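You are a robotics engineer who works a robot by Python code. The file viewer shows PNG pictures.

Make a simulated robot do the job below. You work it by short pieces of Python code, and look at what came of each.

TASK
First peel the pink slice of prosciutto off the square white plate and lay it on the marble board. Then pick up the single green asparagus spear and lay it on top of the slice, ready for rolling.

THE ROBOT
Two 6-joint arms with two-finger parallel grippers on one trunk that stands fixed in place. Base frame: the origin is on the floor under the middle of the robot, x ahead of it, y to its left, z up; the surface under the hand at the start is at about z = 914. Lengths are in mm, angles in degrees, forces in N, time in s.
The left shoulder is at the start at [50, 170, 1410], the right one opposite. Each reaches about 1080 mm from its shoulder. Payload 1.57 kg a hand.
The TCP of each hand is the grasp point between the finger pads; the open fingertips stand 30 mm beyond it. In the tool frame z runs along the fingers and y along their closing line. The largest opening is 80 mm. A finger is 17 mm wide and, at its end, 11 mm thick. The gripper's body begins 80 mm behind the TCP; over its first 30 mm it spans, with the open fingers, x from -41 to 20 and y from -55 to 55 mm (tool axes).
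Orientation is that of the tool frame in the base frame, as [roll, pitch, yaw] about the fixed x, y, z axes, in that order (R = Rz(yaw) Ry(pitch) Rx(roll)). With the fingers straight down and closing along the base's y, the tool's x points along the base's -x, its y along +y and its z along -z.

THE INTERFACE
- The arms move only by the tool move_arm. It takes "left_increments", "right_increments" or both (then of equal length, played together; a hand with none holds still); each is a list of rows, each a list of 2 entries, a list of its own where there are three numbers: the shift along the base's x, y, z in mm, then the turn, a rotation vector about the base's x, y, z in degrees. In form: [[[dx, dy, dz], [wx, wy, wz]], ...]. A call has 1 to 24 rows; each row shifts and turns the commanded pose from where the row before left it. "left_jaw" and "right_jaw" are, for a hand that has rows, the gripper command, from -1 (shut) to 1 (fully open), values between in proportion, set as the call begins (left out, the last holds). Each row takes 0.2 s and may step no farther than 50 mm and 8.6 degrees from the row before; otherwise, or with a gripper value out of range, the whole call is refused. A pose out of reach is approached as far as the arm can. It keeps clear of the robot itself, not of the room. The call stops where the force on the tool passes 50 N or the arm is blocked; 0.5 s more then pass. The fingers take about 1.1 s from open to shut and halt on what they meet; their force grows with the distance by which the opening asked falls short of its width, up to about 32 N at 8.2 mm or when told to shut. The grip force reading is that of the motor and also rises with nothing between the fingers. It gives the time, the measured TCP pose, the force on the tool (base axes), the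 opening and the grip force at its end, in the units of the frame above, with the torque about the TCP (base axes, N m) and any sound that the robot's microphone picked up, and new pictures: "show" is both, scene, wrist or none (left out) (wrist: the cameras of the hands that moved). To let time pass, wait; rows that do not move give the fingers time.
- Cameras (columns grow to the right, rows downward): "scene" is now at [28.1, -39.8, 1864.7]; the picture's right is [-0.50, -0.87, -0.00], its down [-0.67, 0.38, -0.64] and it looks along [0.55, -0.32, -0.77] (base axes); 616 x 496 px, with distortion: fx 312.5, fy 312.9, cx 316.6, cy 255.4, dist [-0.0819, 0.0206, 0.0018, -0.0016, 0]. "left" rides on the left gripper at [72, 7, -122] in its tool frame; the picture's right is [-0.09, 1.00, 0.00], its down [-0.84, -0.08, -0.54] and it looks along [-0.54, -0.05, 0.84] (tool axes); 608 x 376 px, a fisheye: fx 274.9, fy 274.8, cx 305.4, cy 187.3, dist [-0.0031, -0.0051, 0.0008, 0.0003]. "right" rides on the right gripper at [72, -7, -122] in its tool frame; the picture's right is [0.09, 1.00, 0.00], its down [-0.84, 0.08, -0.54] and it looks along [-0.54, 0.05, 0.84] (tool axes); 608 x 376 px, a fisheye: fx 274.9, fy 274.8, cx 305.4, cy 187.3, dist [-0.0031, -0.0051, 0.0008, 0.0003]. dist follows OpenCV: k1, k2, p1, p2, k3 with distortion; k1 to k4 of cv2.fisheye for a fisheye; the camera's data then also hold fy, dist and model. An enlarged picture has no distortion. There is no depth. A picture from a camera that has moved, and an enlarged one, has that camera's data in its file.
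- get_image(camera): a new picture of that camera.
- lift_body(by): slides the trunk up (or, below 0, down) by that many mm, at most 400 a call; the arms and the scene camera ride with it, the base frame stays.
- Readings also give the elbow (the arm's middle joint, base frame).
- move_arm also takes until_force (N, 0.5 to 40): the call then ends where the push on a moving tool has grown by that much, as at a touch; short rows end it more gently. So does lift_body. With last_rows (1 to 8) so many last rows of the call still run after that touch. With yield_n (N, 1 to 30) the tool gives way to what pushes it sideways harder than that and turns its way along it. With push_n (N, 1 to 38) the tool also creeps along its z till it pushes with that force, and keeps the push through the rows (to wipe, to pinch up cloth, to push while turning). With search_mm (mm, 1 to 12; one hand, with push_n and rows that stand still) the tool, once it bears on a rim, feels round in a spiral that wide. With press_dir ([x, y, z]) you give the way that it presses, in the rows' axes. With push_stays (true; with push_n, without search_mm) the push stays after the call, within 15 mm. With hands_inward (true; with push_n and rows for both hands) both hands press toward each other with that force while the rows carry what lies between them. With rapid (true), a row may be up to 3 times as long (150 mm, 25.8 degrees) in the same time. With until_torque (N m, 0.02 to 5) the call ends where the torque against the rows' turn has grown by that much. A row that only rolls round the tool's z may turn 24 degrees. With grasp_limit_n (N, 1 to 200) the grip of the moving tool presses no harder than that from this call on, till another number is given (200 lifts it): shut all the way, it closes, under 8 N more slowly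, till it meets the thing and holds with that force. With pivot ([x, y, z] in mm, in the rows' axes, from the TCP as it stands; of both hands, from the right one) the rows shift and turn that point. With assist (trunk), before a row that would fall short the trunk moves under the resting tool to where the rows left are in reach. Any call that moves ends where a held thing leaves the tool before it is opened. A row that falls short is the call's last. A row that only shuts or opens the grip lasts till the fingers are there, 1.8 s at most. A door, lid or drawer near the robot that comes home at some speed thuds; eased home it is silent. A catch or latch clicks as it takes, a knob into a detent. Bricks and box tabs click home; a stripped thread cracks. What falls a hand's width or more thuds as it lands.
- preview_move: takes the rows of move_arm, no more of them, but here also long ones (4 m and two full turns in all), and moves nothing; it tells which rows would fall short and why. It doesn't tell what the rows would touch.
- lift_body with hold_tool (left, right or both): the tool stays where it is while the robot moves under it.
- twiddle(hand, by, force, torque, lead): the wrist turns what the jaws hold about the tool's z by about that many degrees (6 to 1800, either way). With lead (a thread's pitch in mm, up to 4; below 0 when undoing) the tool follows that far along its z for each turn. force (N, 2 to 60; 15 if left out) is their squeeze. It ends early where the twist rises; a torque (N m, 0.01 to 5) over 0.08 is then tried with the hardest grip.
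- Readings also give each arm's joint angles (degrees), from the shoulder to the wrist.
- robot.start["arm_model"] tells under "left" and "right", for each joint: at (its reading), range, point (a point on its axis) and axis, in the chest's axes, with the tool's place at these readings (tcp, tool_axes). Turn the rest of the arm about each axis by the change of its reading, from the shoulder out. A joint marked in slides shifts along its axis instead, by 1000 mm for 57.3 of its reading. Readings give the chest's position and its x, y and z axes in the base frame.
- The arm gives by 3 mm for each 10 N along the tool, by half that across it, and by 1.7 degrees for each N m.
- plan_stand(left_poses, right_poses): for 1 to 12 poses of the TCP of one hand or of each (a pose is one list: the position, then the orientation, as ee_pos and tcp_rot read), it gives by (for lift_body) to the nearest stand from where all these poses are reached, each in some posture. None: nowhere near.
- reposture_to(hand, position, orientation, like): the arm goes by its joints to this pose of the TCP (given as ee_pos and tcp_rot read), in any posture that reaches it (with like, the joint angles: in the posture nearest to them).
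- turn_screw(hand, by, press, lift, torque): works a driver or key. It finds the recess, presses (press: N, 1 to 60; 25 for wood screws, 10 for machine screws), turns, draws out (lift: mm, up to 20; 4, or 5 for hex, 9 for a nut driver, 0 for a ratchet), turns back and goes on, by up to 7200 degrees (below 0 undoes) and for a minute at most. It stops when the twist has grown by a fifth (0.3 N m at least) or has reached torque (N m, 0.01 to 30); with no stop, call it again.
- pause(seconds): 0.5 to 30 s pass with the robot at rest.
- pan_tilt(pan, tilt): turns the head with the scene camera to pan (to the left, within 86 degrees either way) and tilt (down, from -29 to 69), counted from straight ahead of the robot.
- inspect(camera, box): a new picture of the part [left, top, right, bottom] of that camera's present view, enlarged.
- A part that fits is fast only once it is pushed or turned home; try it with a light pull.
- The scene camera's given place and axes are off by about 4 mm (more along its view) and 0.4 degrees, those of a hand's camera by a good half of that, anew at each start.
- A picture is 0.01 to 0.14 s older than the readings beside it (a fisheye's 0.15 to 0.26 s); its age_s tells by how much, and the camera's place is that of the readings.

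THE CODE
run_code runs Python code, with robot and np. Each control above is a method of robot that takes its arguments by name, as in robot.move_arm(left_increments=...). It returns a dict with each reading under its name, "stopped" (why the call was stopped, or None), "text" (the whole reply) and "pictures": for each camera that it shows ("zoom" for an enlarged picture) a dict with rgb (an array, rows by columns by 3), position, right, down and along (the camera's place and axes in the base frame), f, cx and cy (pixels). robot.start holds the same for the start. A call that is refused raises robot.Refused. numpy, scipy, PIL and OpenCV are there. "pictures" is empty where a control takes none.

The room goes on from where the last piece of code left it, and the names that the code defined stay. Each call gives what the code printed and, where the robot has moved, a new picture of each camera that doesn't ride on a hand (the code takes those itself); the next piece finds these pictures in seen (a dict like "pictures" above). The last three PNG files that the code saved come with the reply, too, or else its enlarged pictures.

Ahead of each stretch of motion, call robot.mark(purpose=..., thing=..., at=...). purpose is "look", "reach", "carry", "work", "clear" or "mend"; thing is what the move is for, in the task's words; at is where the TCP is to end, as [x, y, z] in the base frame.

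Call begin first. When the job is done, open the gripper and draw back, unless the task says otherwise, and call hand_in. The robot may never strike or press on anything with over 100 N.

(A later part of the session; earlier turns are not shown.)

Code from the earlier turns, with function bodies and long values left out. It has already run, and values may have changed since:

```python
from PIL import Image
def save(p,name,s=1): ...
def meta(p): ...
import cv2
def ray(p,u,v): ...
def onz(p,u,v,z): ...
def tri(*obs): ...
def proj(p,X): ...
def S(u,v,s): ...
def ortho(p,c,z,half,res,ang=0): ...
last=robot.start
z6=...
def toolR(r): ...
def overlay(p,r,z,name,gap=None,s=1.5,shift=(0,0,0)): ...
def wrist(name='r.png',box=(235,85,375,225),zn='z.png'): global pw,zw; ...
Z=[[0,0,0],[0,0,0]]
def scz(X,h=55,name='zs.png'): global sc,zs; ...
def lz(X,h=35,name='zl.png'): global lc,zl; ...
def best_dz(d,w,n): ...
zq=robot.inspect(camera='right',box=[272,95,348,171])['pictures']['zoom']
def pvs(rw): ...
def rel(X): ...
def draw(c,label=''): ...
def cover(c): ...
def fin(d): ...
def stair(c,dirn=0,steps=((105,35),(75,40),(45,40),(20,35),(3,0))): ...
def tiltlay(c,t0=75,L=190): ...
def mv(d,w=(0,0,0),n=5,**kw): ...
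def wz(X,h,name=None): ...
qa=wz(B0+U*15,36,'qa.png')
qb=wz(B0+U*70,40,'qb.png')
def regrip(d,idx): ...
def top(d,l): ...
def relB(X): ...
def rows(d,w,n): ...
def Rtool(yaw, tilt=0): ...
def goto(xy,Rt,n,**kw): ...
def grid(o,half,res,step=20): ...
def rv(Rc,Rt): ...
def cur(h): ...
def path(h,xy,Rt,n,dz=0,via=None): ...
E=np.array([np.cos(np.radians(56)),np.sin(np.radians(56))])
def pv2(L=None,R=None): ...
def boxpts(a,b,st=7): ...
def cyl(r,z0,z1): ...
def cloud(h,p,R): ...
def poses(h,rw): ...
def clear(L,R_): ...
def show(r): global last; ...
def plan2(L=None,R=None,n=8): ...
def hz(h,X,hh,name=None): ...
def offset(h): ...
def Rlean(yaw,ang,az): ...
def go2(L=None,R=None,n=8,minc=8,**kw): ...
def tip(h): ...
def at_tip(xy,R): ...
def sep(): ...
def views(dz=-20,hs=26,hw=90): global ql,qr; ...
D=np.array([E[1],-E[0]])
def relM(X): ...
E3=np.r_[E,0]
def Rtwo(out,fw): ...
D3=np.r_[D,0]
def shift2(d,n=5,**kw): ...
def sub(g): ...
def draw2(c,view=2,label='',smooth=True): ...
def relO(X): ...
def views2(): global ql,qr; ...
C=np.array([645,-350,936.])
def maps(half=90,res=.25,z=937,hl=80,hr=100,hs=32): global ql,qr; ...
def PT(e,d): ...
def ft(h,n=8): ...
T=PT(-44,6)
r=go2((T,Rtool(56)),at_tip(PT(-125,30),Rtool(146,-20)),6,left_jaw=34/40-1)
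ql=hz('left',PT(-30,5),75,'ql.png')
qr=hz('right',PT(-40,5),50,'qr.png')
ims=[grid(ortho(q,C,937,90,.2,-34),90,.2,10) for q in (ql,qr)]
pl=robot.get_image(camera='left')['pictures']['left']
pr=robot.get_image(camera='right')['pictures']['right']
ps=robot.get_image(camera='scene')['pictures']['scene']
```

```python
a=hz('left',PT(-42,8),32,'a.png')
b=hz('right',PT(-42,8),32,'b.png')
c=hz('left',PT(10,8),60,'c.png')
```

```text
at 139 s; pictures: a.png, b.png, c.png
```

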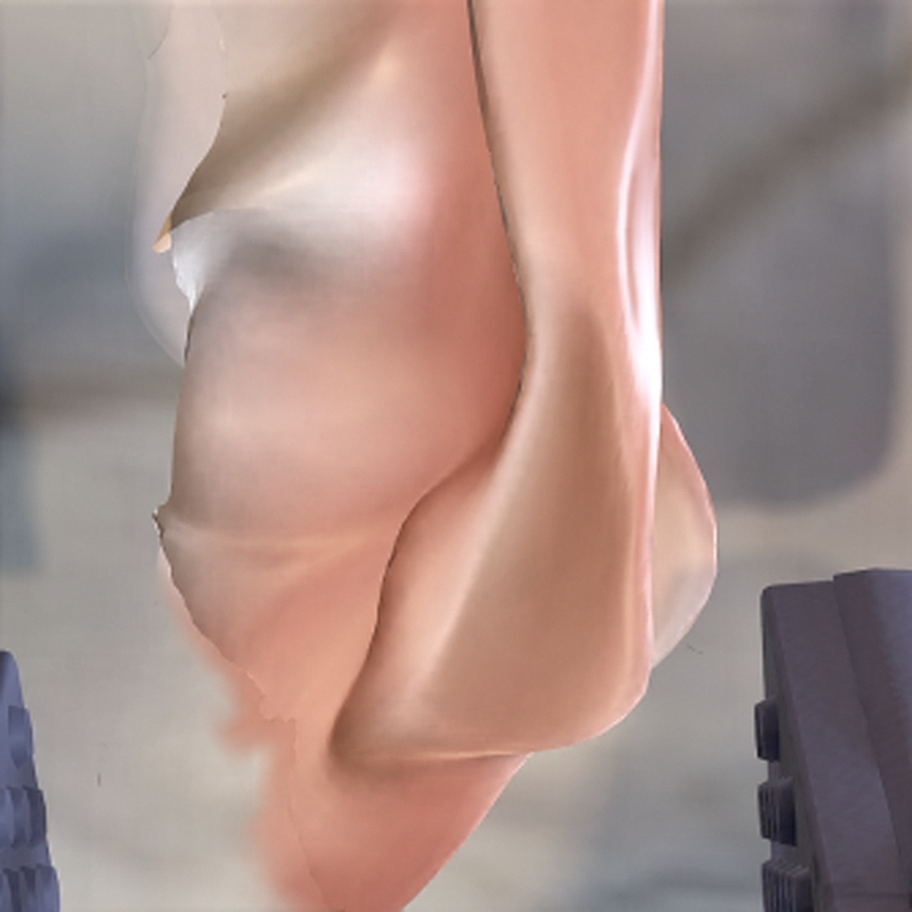

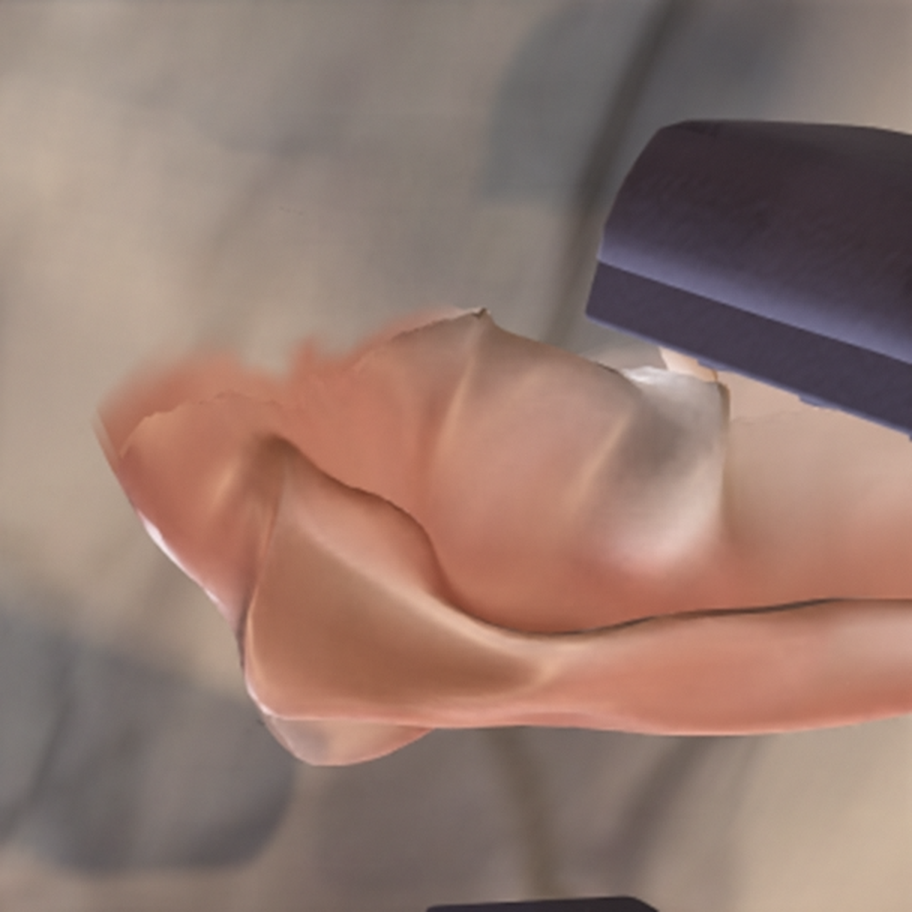

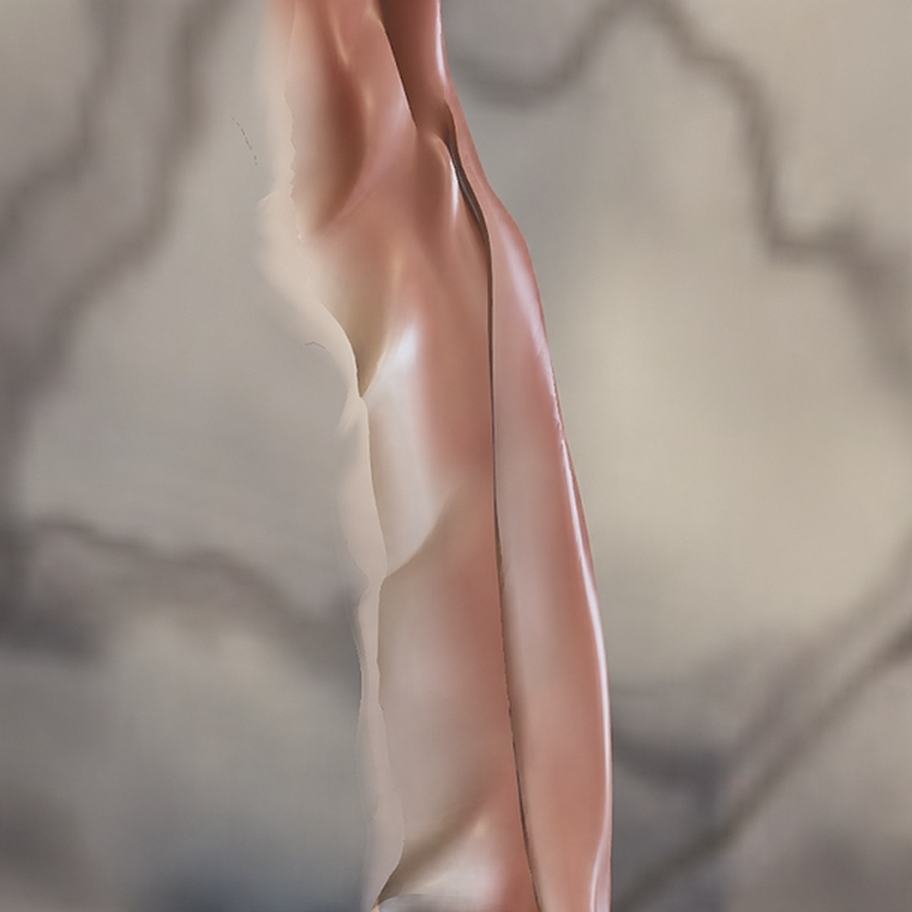

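```python
def ED(X): X=np.array(X); return (round(float((X-C)@E3),1),round(float((X-C)@D3),1),round(float(X[2]),1))
for nm,ua,ub in [('cusp1',(157,513),(483,312)),('cusp2',(172,250),(628,372)),('crest corner',(333,748),(275,438)),('crest bump',(405,520),(420,525)),('band corner',(640,700),(275,712)),('ear',(714,560),(322,764)),('waist',(540,255),(545,665)),('wiggle',(265,715),(312,395))]:
    X,e_=tri((a,*S(*ua,1.5)),(b,*S(*ub,1.5))); print(nm,ED(X),e_)
o1=grid(ortho(a,PT(-42,8),937,30,0.1,56),30,0.1,10)
o2=grid(ortho(b,PT(-42,8),937,30,0.1,56),30,0.1,10)
Image.fromarray(np.hstack([o1,o2])).save('o.png')
print(ED(a['position']),ED(b['position']))
```

```text
cusp1 (-42.0, -6.4, 937.8) [1.8, 1.8]
cusp2 (-28.3, -3.2, 937.1) [2.4, 2.4]
crest corner (-56.3, 1.4, 938.6) [1.7, 1.7]
crest bump (-43.4, 6.8, 938.6) [1.8, 1.8]
band corner (-53.7, 18.4, 941.6) [1.7, 1.7]
ear (-47.0, 22.9, 939.1) [1.7, 1.7]
waist (-30.0, 15.8, 938.7) [2.5, 2.5]
wiggle (-54.1, -1.6, 938.6) [2.1, 2.1]
(25.9, 11.5, 1109.4) (-182.6, -41.6, 1115.6)
at 139 s; pictures: o.png
```

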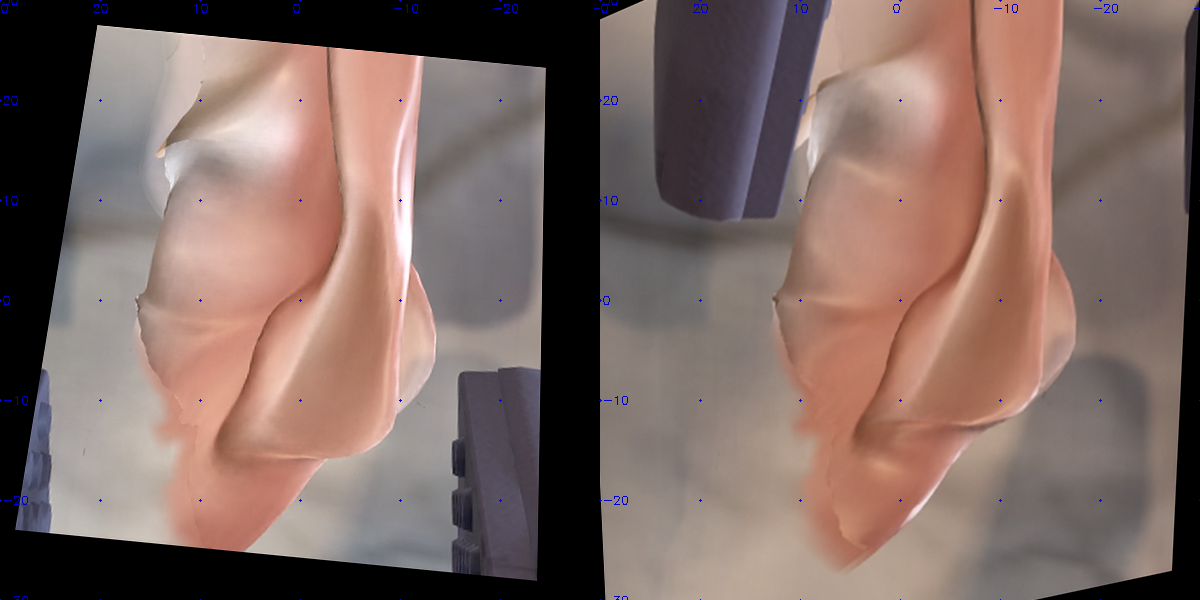

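```python
T=PT(-45,10.3)
robot.mark(purpose='mend',thing='pink slice of prosciutto',at=[float(T[0]),float(T[1]),966])
go2(L=(T[:2],Rtool(56)),n=4,left_jaw=18.5/40-1)
show(robot.lift_body(by=-15))
a=hz('left',PT(-42,8),36,'a.png')
print(ED(tip('left')))
```

```text
ok clear [37, 37, 37, 37]
t 139.8 None
  left [[629.5, -392.5, 989.6], [-179.9, 0.3, 56.1], [-0.1, -0.3, 0.5], 18.8, 0.1, [-44.1, 0.0, 11.5, 11.7, 0.3, -89.9, -80.0]]
  right [[594.5, -477.2, 1002.3], [160.0, 0.0, 146.1], [0.8, -0.6, -0.4], 19.7, 0.1, [36.3, 0.0, 6.4, 6.4, 19.9, -90.8, -2.2]]
t 140.5 None
  left [[629.7, -392.8, 973.7], [-179.9, 0.2, 56.1], [0.5, 0.2, 0.1], 18.8, 0.1, [-44.0, 0.0, 11.5, 11.7, 0.3, -90.0, -80.0]]
  right [[594.0, -477.3, 986.6], [160.0, 0.0, 146.0], [0.4, -0.2, -0.4], 19.7, 0.2, [36.3, 0.0, 6.4, 6.4, 20.0, -90.8, -2.2]]
(-44.1, 11.2, 943.7)
at 141 s; pictures: scene, a.png
```

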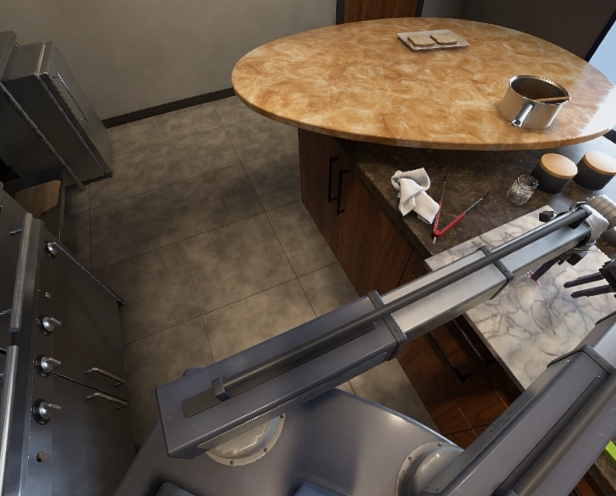

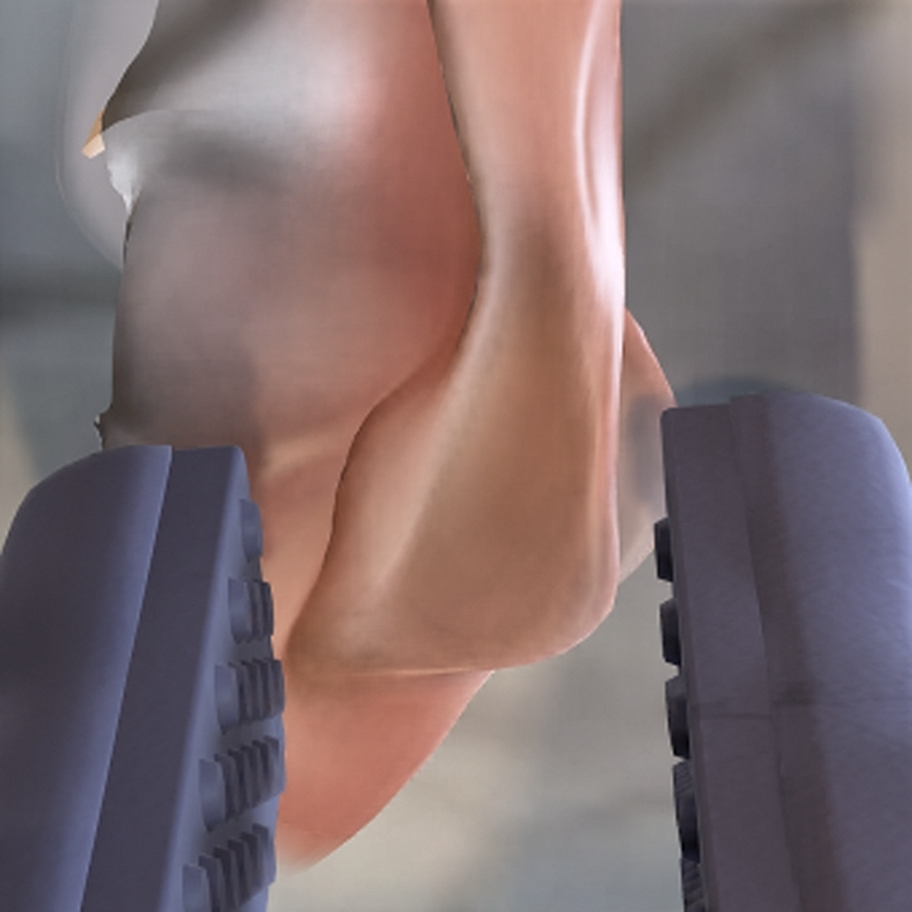

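```python
p,_=cur('left')
go2(L=(p[:2]-2.0*D+0.0*E,Rtool(56)),n=2)
def ft(r=None,h='left'):
    r=r or last
    F=np.array(r[h+'_wrist_force']);Tq=np.array(r[h+'_ft_torque'])
    print('  ',h,'tip',ED(tip(h)),'F(e,d,z)',round(F@E3,1),round(F@D3,1),F[2],'T(e,d,z)',round(Tq@E3,3),round(Tq@D3,3),Tq[2],'gap',r[h+'_finger_gap'],r[h+'_finger_force'])
ft()
show(robot.lift_body(by=-11,until_force=4)); ft()
a=hz('left',PT(-42,8),36,'a.png'); b=hz('right',PT(-42,8),36,'b.png')
```

```text
ok clear [39, 38]
t 141.1 None
  left [[626.1, -391.8, 974.5], [-179.9, 0.3, 56.1], [0.5, 0.7, 0.5], 18.8, 0.0, [-44.0, 0.0, 11.5, 11.7, 0.3, -90.0, -80.0]]
  right [[595.0, -477.8, 988.7], [160.0, 0.0, 146.0], [0.6, -0.7, 0.1], 19.7, 0.1, [36.3, 0.0, 6.4, 6.4, 20.0, -90.8, -2.2]]
   left tip (-45.4, 7.7, 944.5) F(e,d,z) 0.9 0.0 0.5 T(e,d,z) -0.033 0.022 0.03 gap 18.8 0.0
t 142.6 the force on the tool changed by as much as was asked; the commanded pose is now the measured one
  left [[628.1, -391.2, 965.9], [180.0, 0.2, 56.1], [0.4, -0.8, 4.1], 18.9, 0.3, [-44.0, 0.0, 11.5, 11.7, 0.2, -89.9, -80.0]]
  right [[594.8, -479.1, 979.3], [159.8, -0.1, 146.0], [-0.4, -1.0, 1.3], 19.7, 0.0, [36.3, 0.0, 6.4, 6.4, 20.0, -90.8, -2.2]]
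   left tip (-43.7, 9.0, 935.9) F(e,d,z) -0.4 0.8 4.1 T(e,d,z) -0.039 0.014 0.07 gap 18.9 0.3
at 143 s; pictures: scene, a.png, b.png
```

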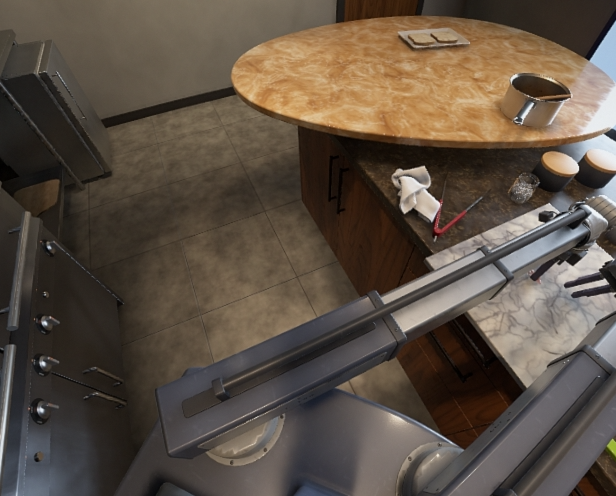

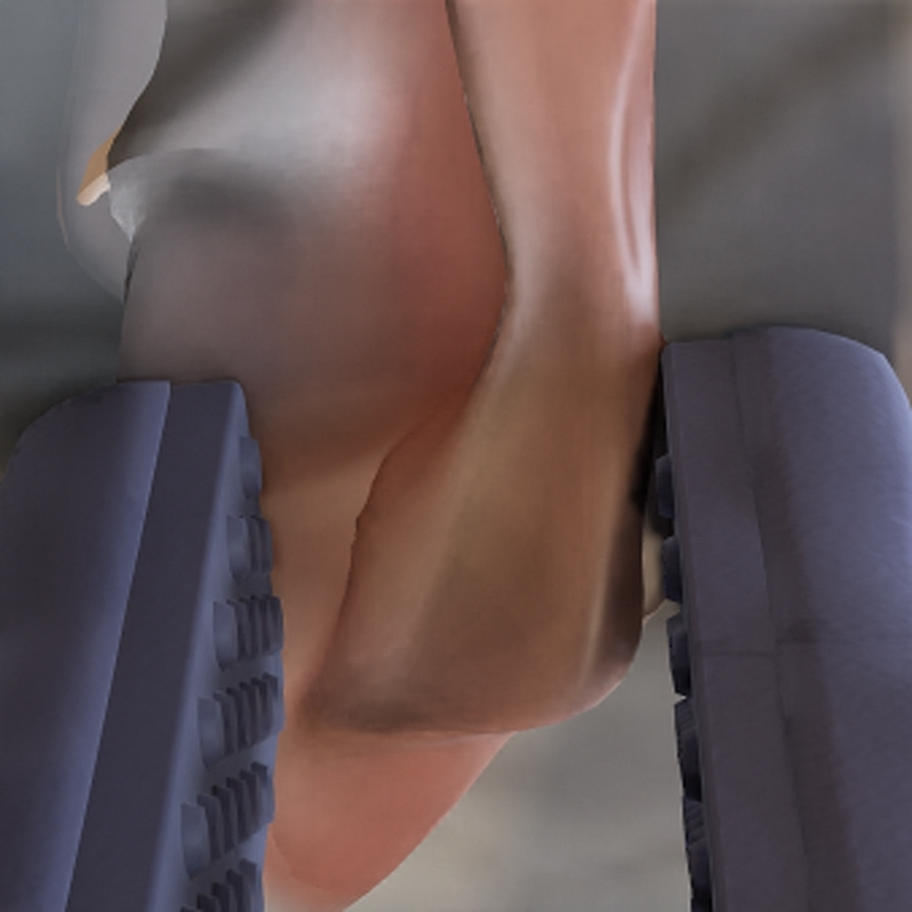

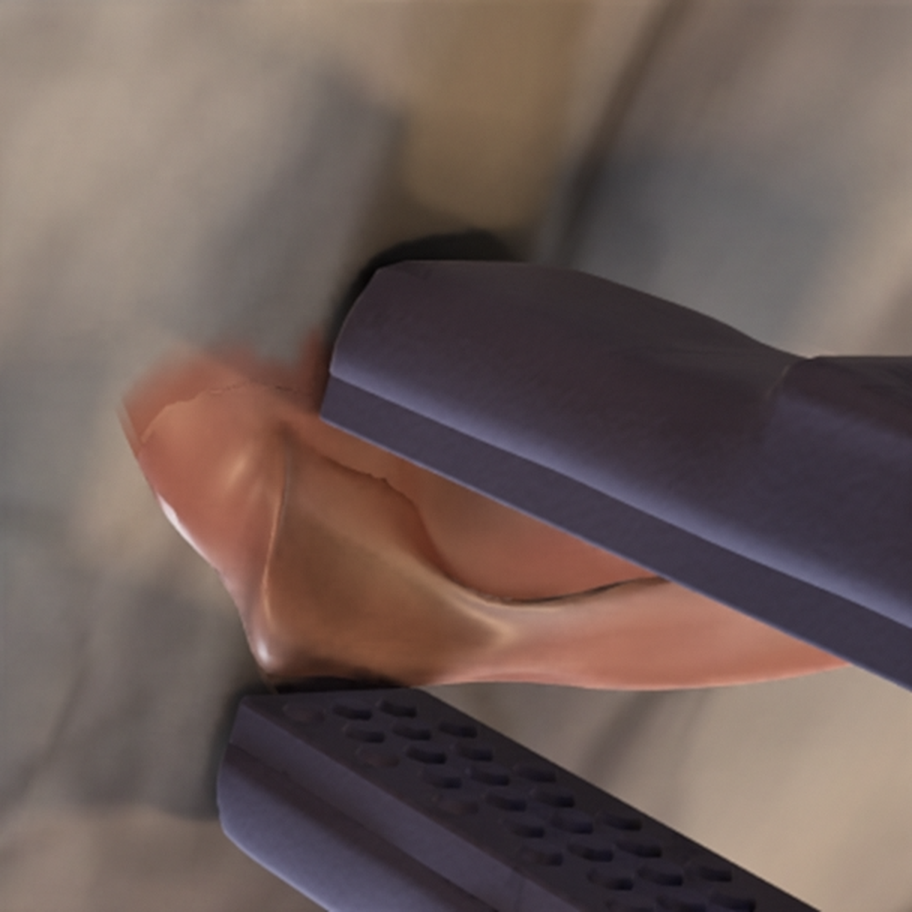

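```python
show(robot.lift_body(by=-2.5,until_force=12)); ft()
show(robot.move_arm(left_increments=[Z]*4,left_jaw=32/40-1)); ft()
a=hz('left',PT(-42,8),50,'a.png'); b=hz('right',PT(-42,8),45,'b.png')
```

```text
t 143.5 the force on the tool changed by as much as was asked; the commanded pose is now the measured one
  left [[628.1, -391.2, 965.7], [180.0, 0.2, 56.1], [1.3, -0.1, 13.0], 18.9, 0.3, [-44.0, 0.0, 11.5, 11.7, 0.2, -89.9, -80.0]]
  right [[594.5, -479.2, 979.0], [160.0, 0.0, 146.0], [0.8, -1.0, 0.1], 19.7, 0.1, [36.3, 0.0, 6.4, 6.4, 19.9, -90.8, -2.2]]
   left tip (-43.7, 9.0, 935.7) F(e,d,z) 0.6 1.1 13.0 T(e,d,z) -0.017 0.011 0.01 gap 18.9 0.3
t 145.1 None
  left [[627.8, -391.1, 965.7], [180.0, 0.2, 56.1], [0.4, -0.6, 10.4], 31.4, 0.1, [-44.0, 0.0, 11.5, 11.7, 0.2, -89.9, -80.0]]
  right [[593.3, -477.3, 979.3], [160.0, 0.0, 146.0], [-0.8, 0.7, -0.5], 19.7, 0.0, [36.4, 0.0, 6.4, 6.4, 20.0, -90.8, -2.3]]
   left tip (-43.8, 8.7, 935.7) F(e,d,z) -0.3 0.7 10.4 T(e,d,z) 0.011 0.017 0.01 gap 31.4 0.1
at 145 s; pictures: scene, a.png, b.png
```

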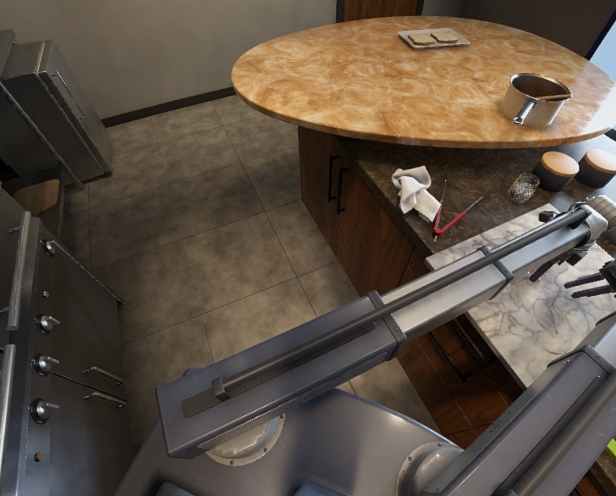

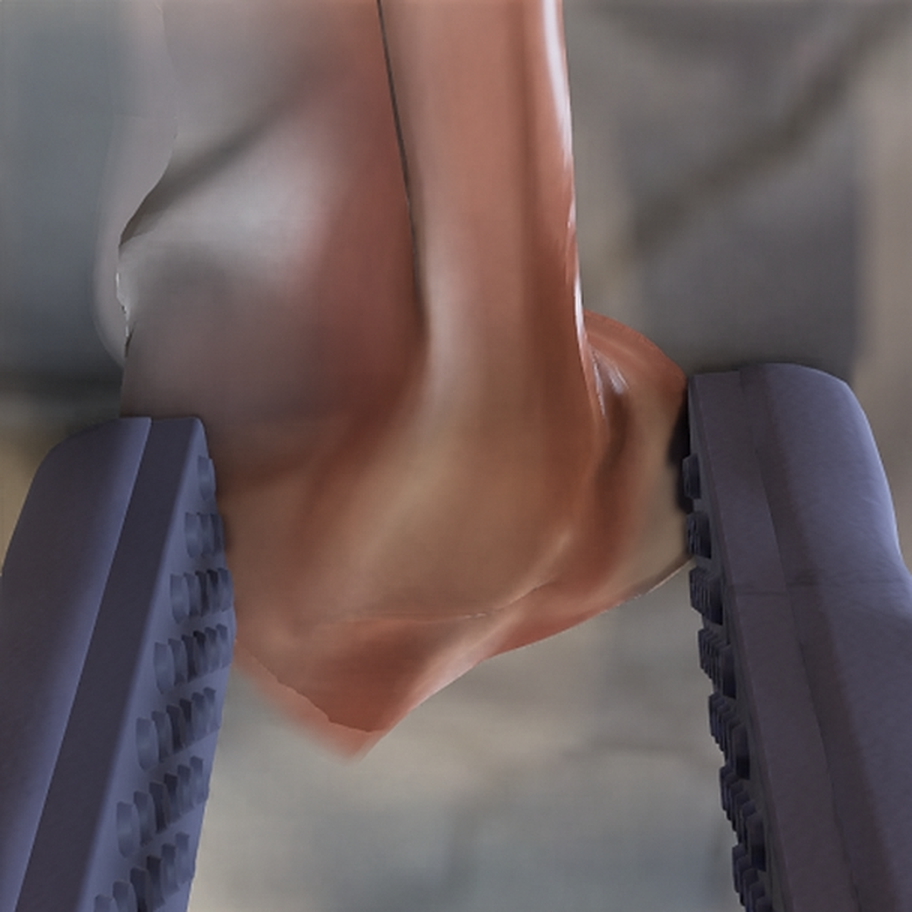

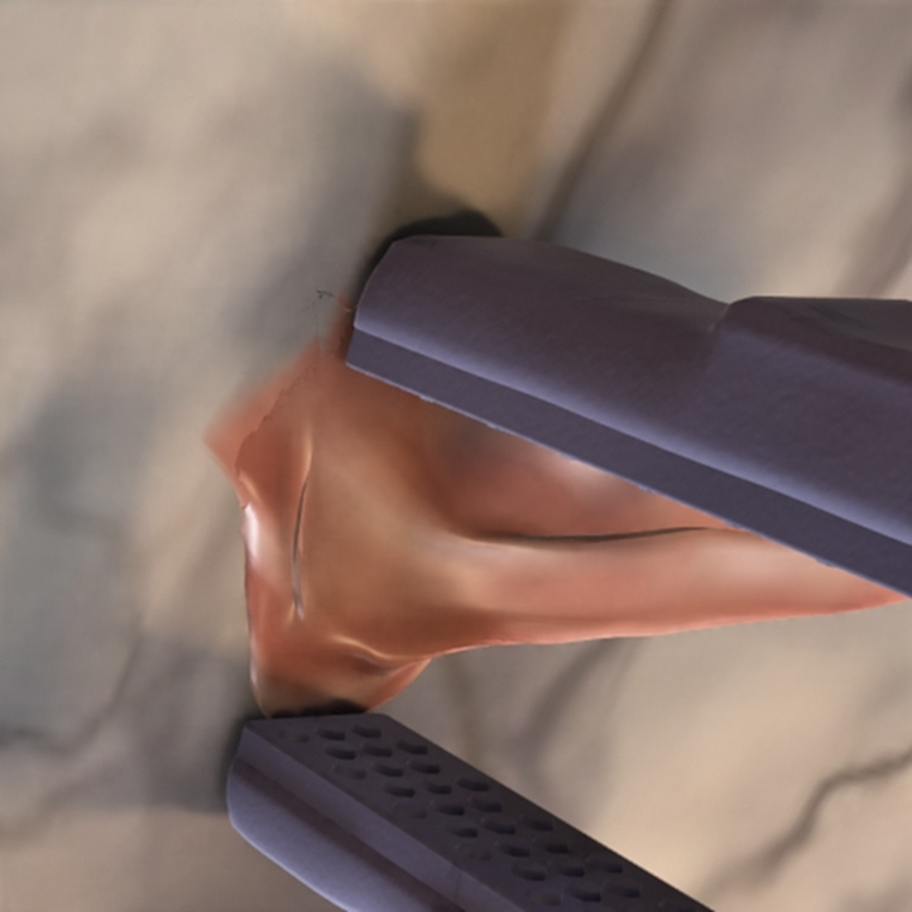

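```python
show(robot.move_arm(left_increments=[Z]*3,left_jaw=46/40-1)); ft()
a=hz('left',PT(-35,8),70,'a.png'); b=hz('right',PT(-35,8),55,'b.png')
```

```text
t 146.7 None
  left [[628.0, -391.2, 964.6], [179.9, 0.1, 56.1], [0.9, 0.0, 9.2], 45.8, 0.1, [-44.0, 0.0, 11.5, 11.7, 0.2, -90.0, -80.0]]
  right [[593.3, -477.3, 979.3], [160.0, 0.0, 146.0], [0.4, 0.6, 0.4], 19.7, 0.1, [36.4, 0.0, 6.4, 6.4, 20.0, -90.8, -2.3]]
   left tip (-43.7, 9.0, 934.6) F(e,d,z) 0.5 0.7 9.2 T(e,d,z) 0.017 -0.011 0.05 gap 45.8 0.1
at 147 s; pictures: scene, a.png, b.png
```

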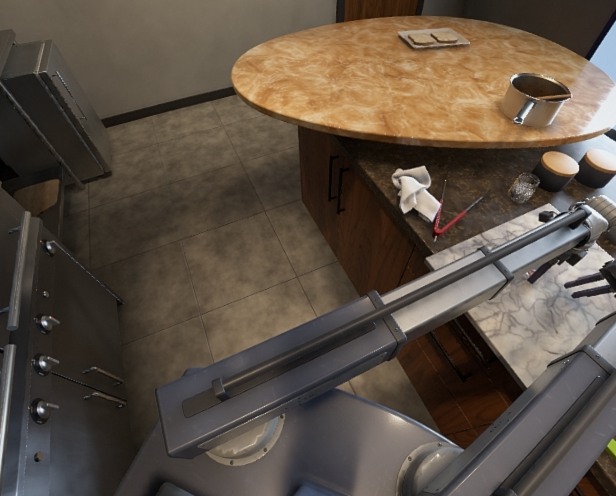

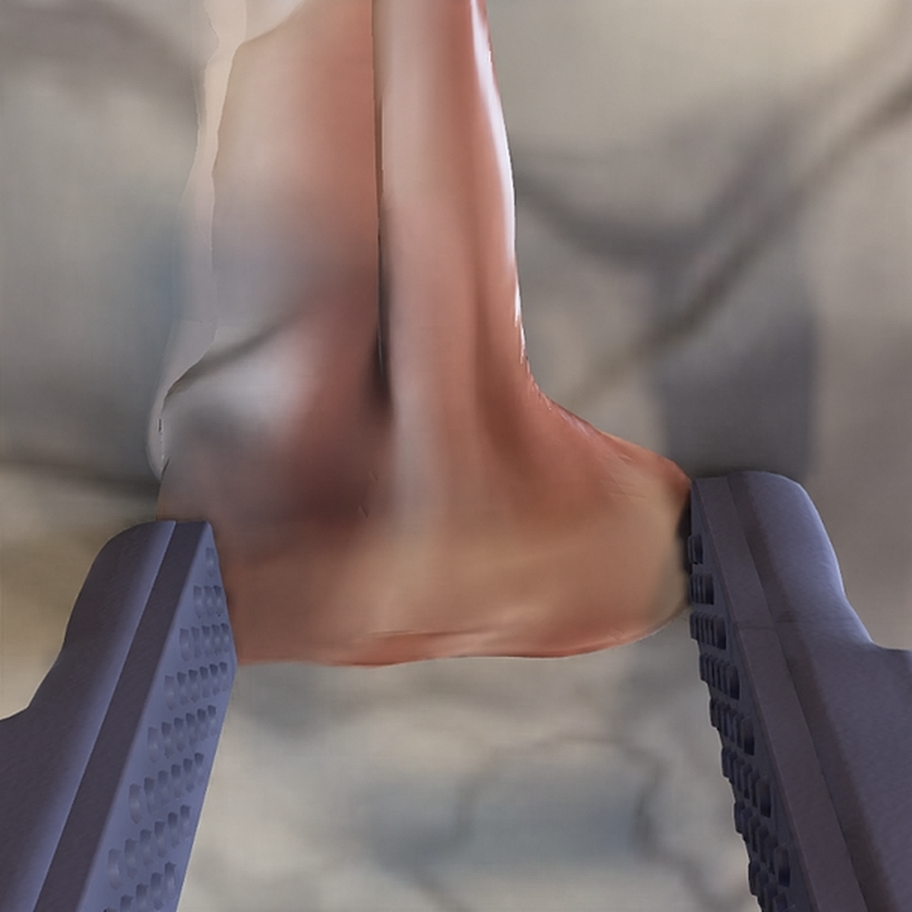

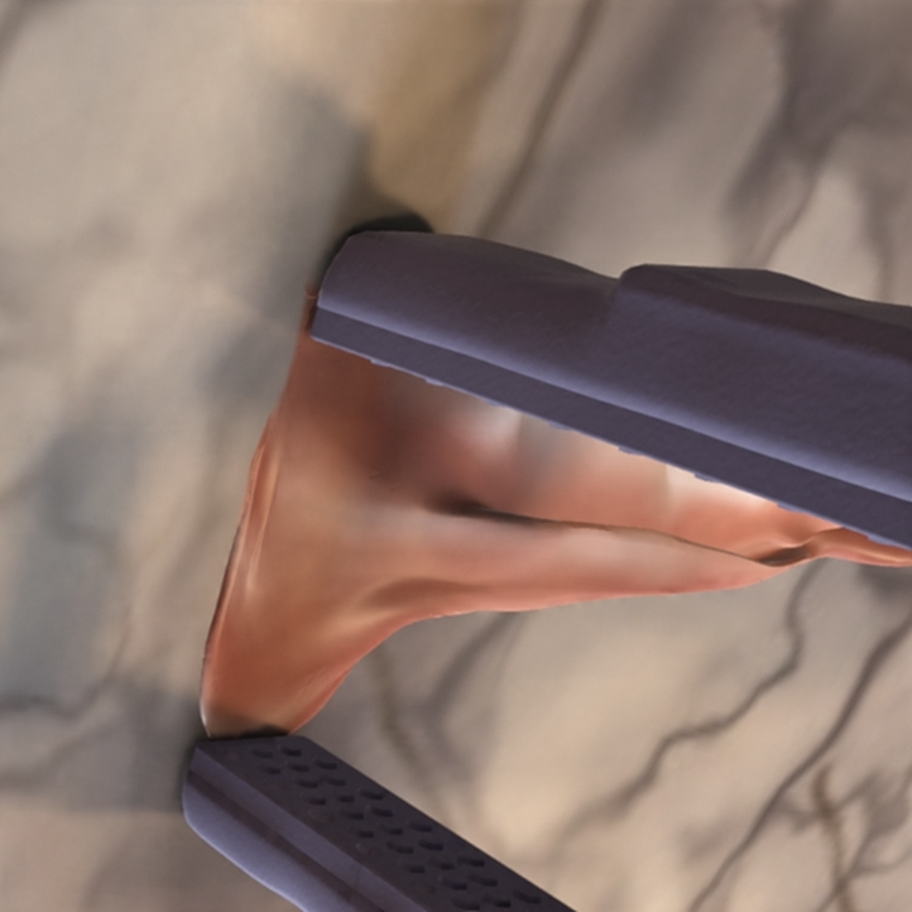

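```python
show(robot.move_arm(left_increments=[Z]*3,left_jaw=58/40-1)); ft()
a=hz('left',PT(-25,8),90,'a.png'); b=hz('right',PT(-35,8),65,'b.png')
```

```text
t 148.3 None
  left [[627.5, -391.0, 964.6], [179.9, 0.1, 56.1], [-0.1, 1.3, 8.6], 57.3, 0.1, [-44.1, 0.0, 11.5, 11.7, 0.2, -90.0, -80.0]]
  right [[593.3, -477.3, 979.3], [160.0, 0.0, 146.0], [-0.1, 0.2, 1.2], 19.7, 0.0, [36.4, 0.0, 6.4, 6.4, 20.0, -90.8, -2.3]]
   left tip (-43.8, 8.5, 934.6) F(e,d,z) 1.0 -0.8 8.6 T(e,d,z) -0.003 -0.022 -0.02 gap 57.3 0.1
at 148 s; pictures: scene, a.png, b.png
```

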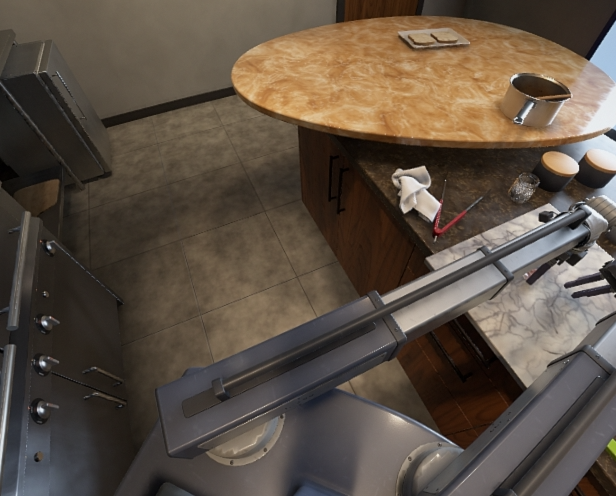

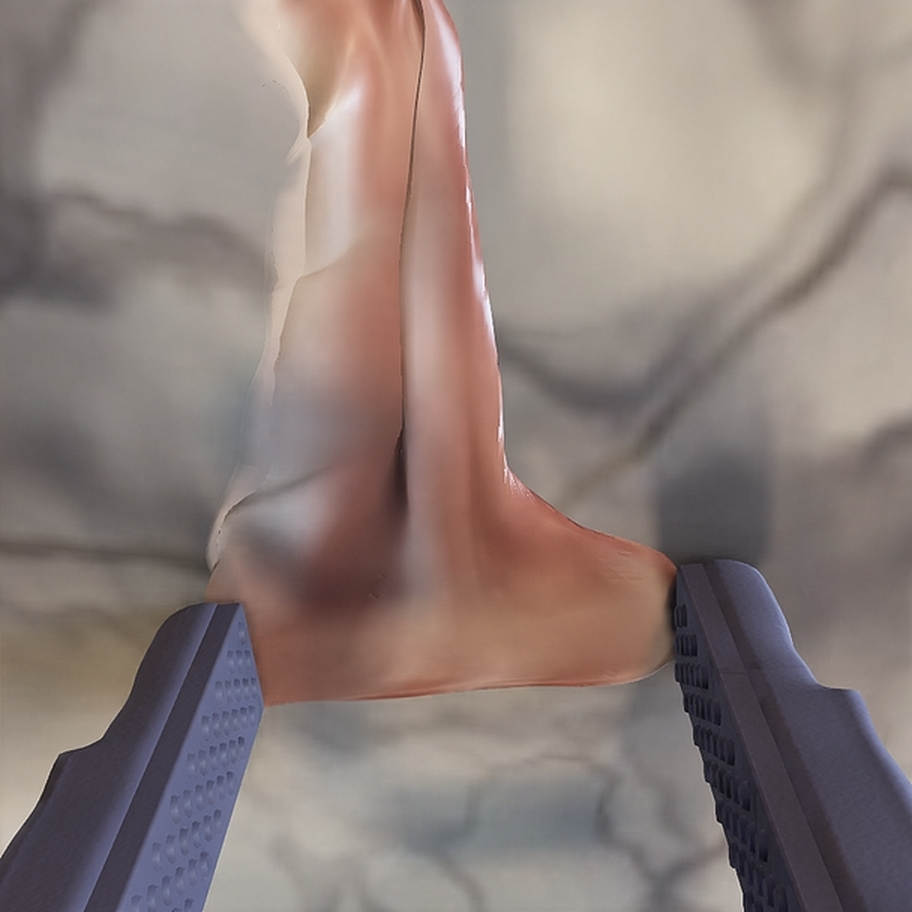

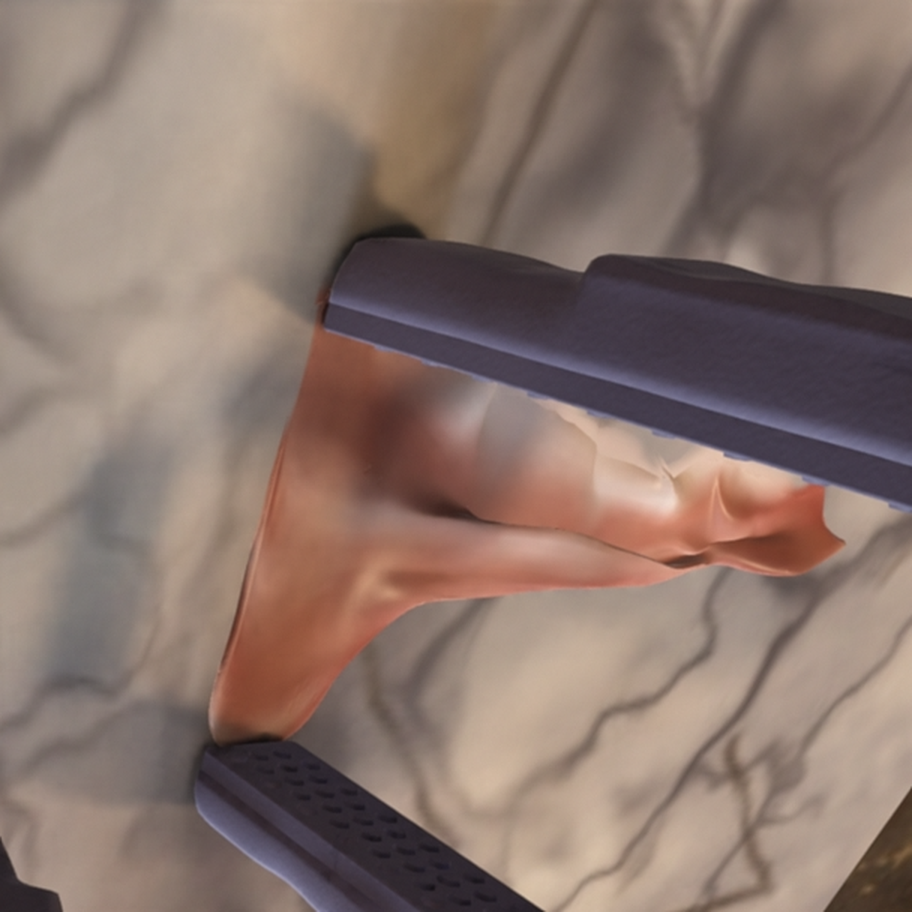

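```python
show(robot.lift_body(by=14)); ft()
def lmap(X,half=70,hh=110,name='o.png',z=937,res=0.16):
    global a
    a=hz('left',X,hh)
    o=ortho(a,X,z,half,res,56).copy(); n=o.shape[0]; e0,d0,_=ED(X)
    for e in range(-120,140,10):
        for d in range(-100,110,10):
            u=int(n/2+(d-d0)/res); v=int(n/2-(e-e0)/res)
            cv2.circle(o,(u,v),1,(0,0,255),-1)
        cv2.putText(o,str(e),(2,int(n/2-(e-e0)/res)+4),0,.4,(0,0,220))
    for d in range(-100,110,10): cv2.putText(o,str(d),(int(n/2+(d-d0)/res)-8,12),0,.4,(0,0,220))
    Image.fromarray(o).save(name)
lmap(PT(5,8),75,130)
b=hz('right',PT(-25,8),65,'b.png')
```

```text
t 149.2 None
  left [[627.7, -391.4, 978.6], [-180.0, 0.1, 56.1], [-0.3, -0.2, 0.6], 58.1, 0.1, [-44.0, 0.0, 11.5, 11.7, 0.1, -90.0, -80.0]]
  right [[594.4, -479.3, 991.5], [159.9, -0.1, 146.0], [-0.4, 0.0, -0.3], 19.7, 0.2, [36.3, 0.0, 6.4, 6.4, 20.0, -90.8, -2.2]]
   left tip (-44.0, 8.8, 948.6) F(e,d,z) -0.3 -0.1 0.6 T(e,d,z) 0.019 0.011 0.02 gap 58.1 0.1
at 149 s; pictures: scene, o.png, b.png
```

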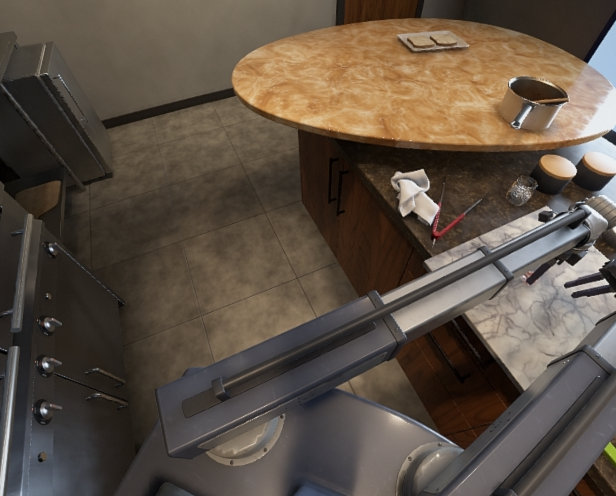

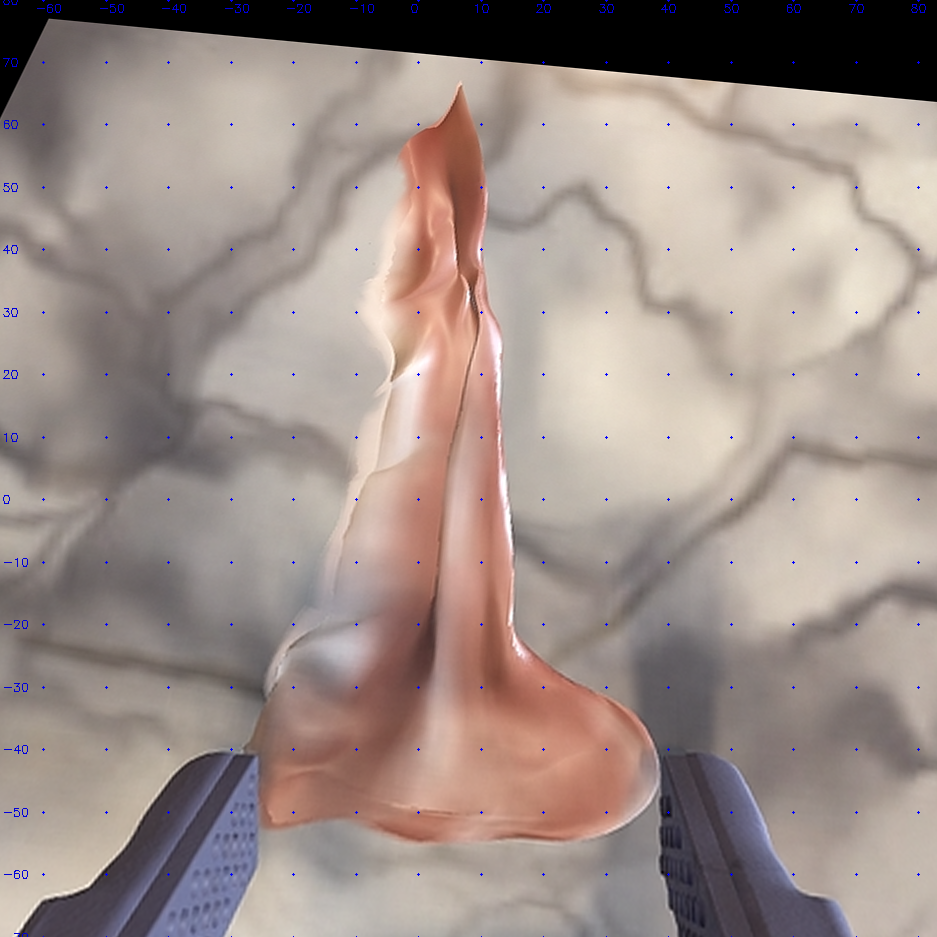

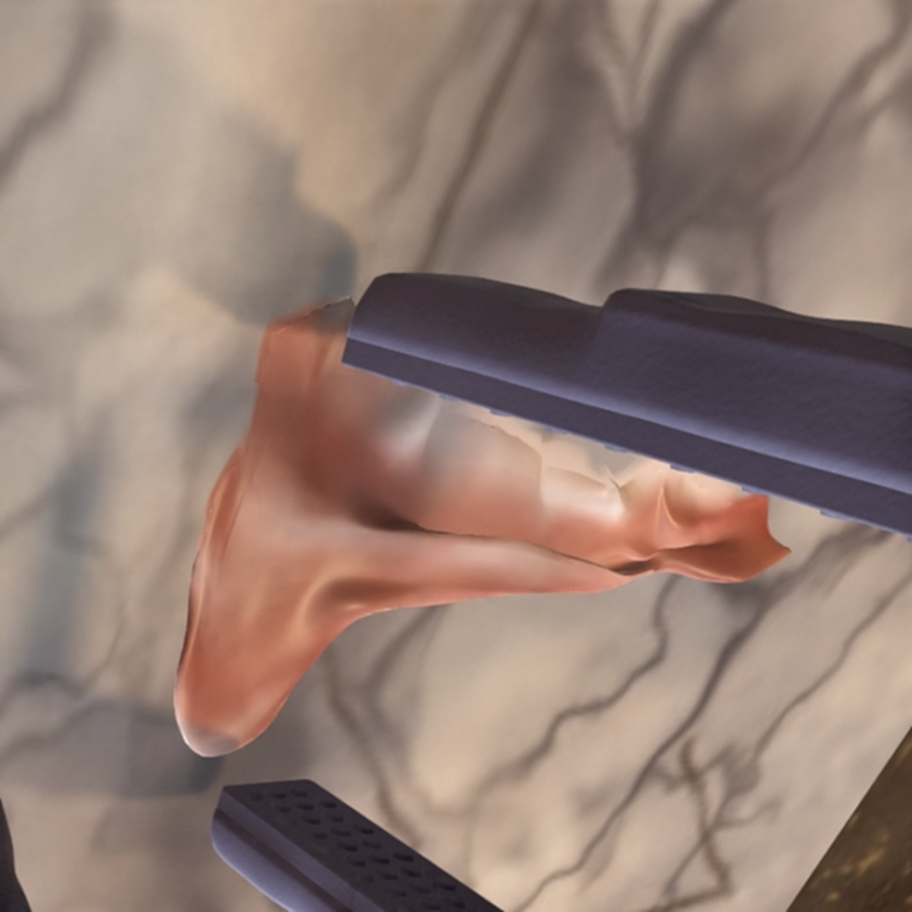

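```python
import os,glob
print([(f,int(os.path.getmtime(f))%100000) for f in sorted(glob.glob('*.png'),key=os.path.getmtime)])
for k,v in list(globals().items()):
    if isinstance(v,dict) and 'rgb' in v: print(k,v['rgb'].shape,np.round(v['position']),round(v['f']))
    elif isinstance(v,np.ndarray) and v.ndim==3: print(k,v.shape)
```

```text
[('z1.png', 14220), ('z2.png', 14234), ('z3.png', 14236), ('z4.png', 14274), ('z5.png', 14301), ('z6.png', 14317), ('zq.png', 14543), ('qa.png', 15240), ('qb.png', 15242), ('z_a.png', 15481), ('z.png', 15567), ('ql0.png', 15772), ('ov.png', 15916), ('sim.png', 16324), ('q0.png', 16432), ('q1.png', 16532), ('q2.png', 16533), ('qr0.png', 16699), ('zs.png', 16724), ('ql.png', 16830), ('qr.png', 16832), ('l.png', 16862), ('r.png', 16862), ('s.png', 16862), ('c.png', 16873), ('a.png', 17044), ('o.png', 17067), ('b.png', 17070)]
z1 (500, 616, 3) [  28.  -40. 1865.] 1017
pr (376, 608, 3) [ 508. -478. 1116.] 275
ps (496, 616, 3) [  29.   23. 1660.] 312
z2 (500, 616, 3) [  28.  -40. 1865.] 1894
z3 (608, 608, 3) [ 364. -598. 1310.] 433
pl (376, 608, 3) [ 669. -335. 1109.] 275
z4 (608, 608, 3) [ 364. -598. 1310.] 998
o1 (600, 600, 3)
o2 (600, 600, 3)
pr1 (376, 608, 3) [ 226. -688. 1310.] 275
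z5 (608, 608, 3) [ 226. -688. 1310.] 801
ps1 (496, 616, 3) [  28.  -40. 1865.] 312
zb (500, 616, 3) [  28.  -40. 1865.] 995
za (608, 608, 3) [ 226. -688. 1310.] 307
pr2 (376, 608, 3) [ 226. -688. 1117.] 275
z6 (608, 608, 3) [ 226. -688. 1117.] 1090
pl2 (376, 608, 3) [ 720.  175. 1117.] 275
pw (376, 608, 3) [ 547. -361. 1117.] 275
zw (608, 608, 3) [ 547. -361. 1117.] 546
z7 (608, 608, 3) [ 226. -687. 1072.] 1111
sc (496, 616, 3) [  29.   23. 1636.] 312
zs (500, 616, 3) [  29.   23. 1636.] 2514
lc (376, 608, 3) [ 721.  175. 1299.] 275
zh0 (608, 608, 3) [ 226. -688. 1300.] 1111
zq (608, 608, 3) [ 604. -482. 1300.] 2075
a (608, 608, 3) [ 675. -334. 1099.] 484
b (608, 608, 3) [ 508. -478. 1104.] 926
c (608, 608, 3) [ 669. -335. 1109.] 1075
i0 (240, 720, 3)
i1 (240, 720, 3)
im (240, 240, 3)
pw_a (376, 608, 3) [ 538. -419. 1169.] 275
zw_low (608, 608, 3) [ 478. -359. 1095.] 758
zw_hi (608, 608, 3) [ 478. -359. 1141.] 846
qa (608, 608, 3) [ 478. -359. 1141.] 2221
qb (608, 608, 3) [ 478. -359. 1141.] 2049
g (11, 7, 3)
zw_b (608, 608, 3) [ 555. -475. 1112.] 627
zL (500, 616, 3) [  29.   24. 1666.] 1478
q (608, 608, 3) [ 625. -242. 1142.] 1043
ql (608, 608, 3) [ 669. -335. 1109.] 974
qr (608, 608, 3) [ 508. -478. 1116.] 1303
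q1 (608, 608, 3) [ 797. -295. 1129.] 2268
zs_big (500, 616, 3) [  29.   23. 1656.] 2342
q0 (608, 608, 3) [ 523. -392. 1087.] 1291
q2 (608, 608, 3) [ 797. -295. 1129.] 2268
at 149 s; pictures: none, as the robot has not moved
```

```python
save(z6,'f1.png',1.6); save(zq,'f2.png',1.3)
Image.fromarray(np.hstack([qa['rgb'],qb['rgb']])).save('f3.png')
```

```text
at 149 s; pictures: f1.png, f2.png, f3.png
```

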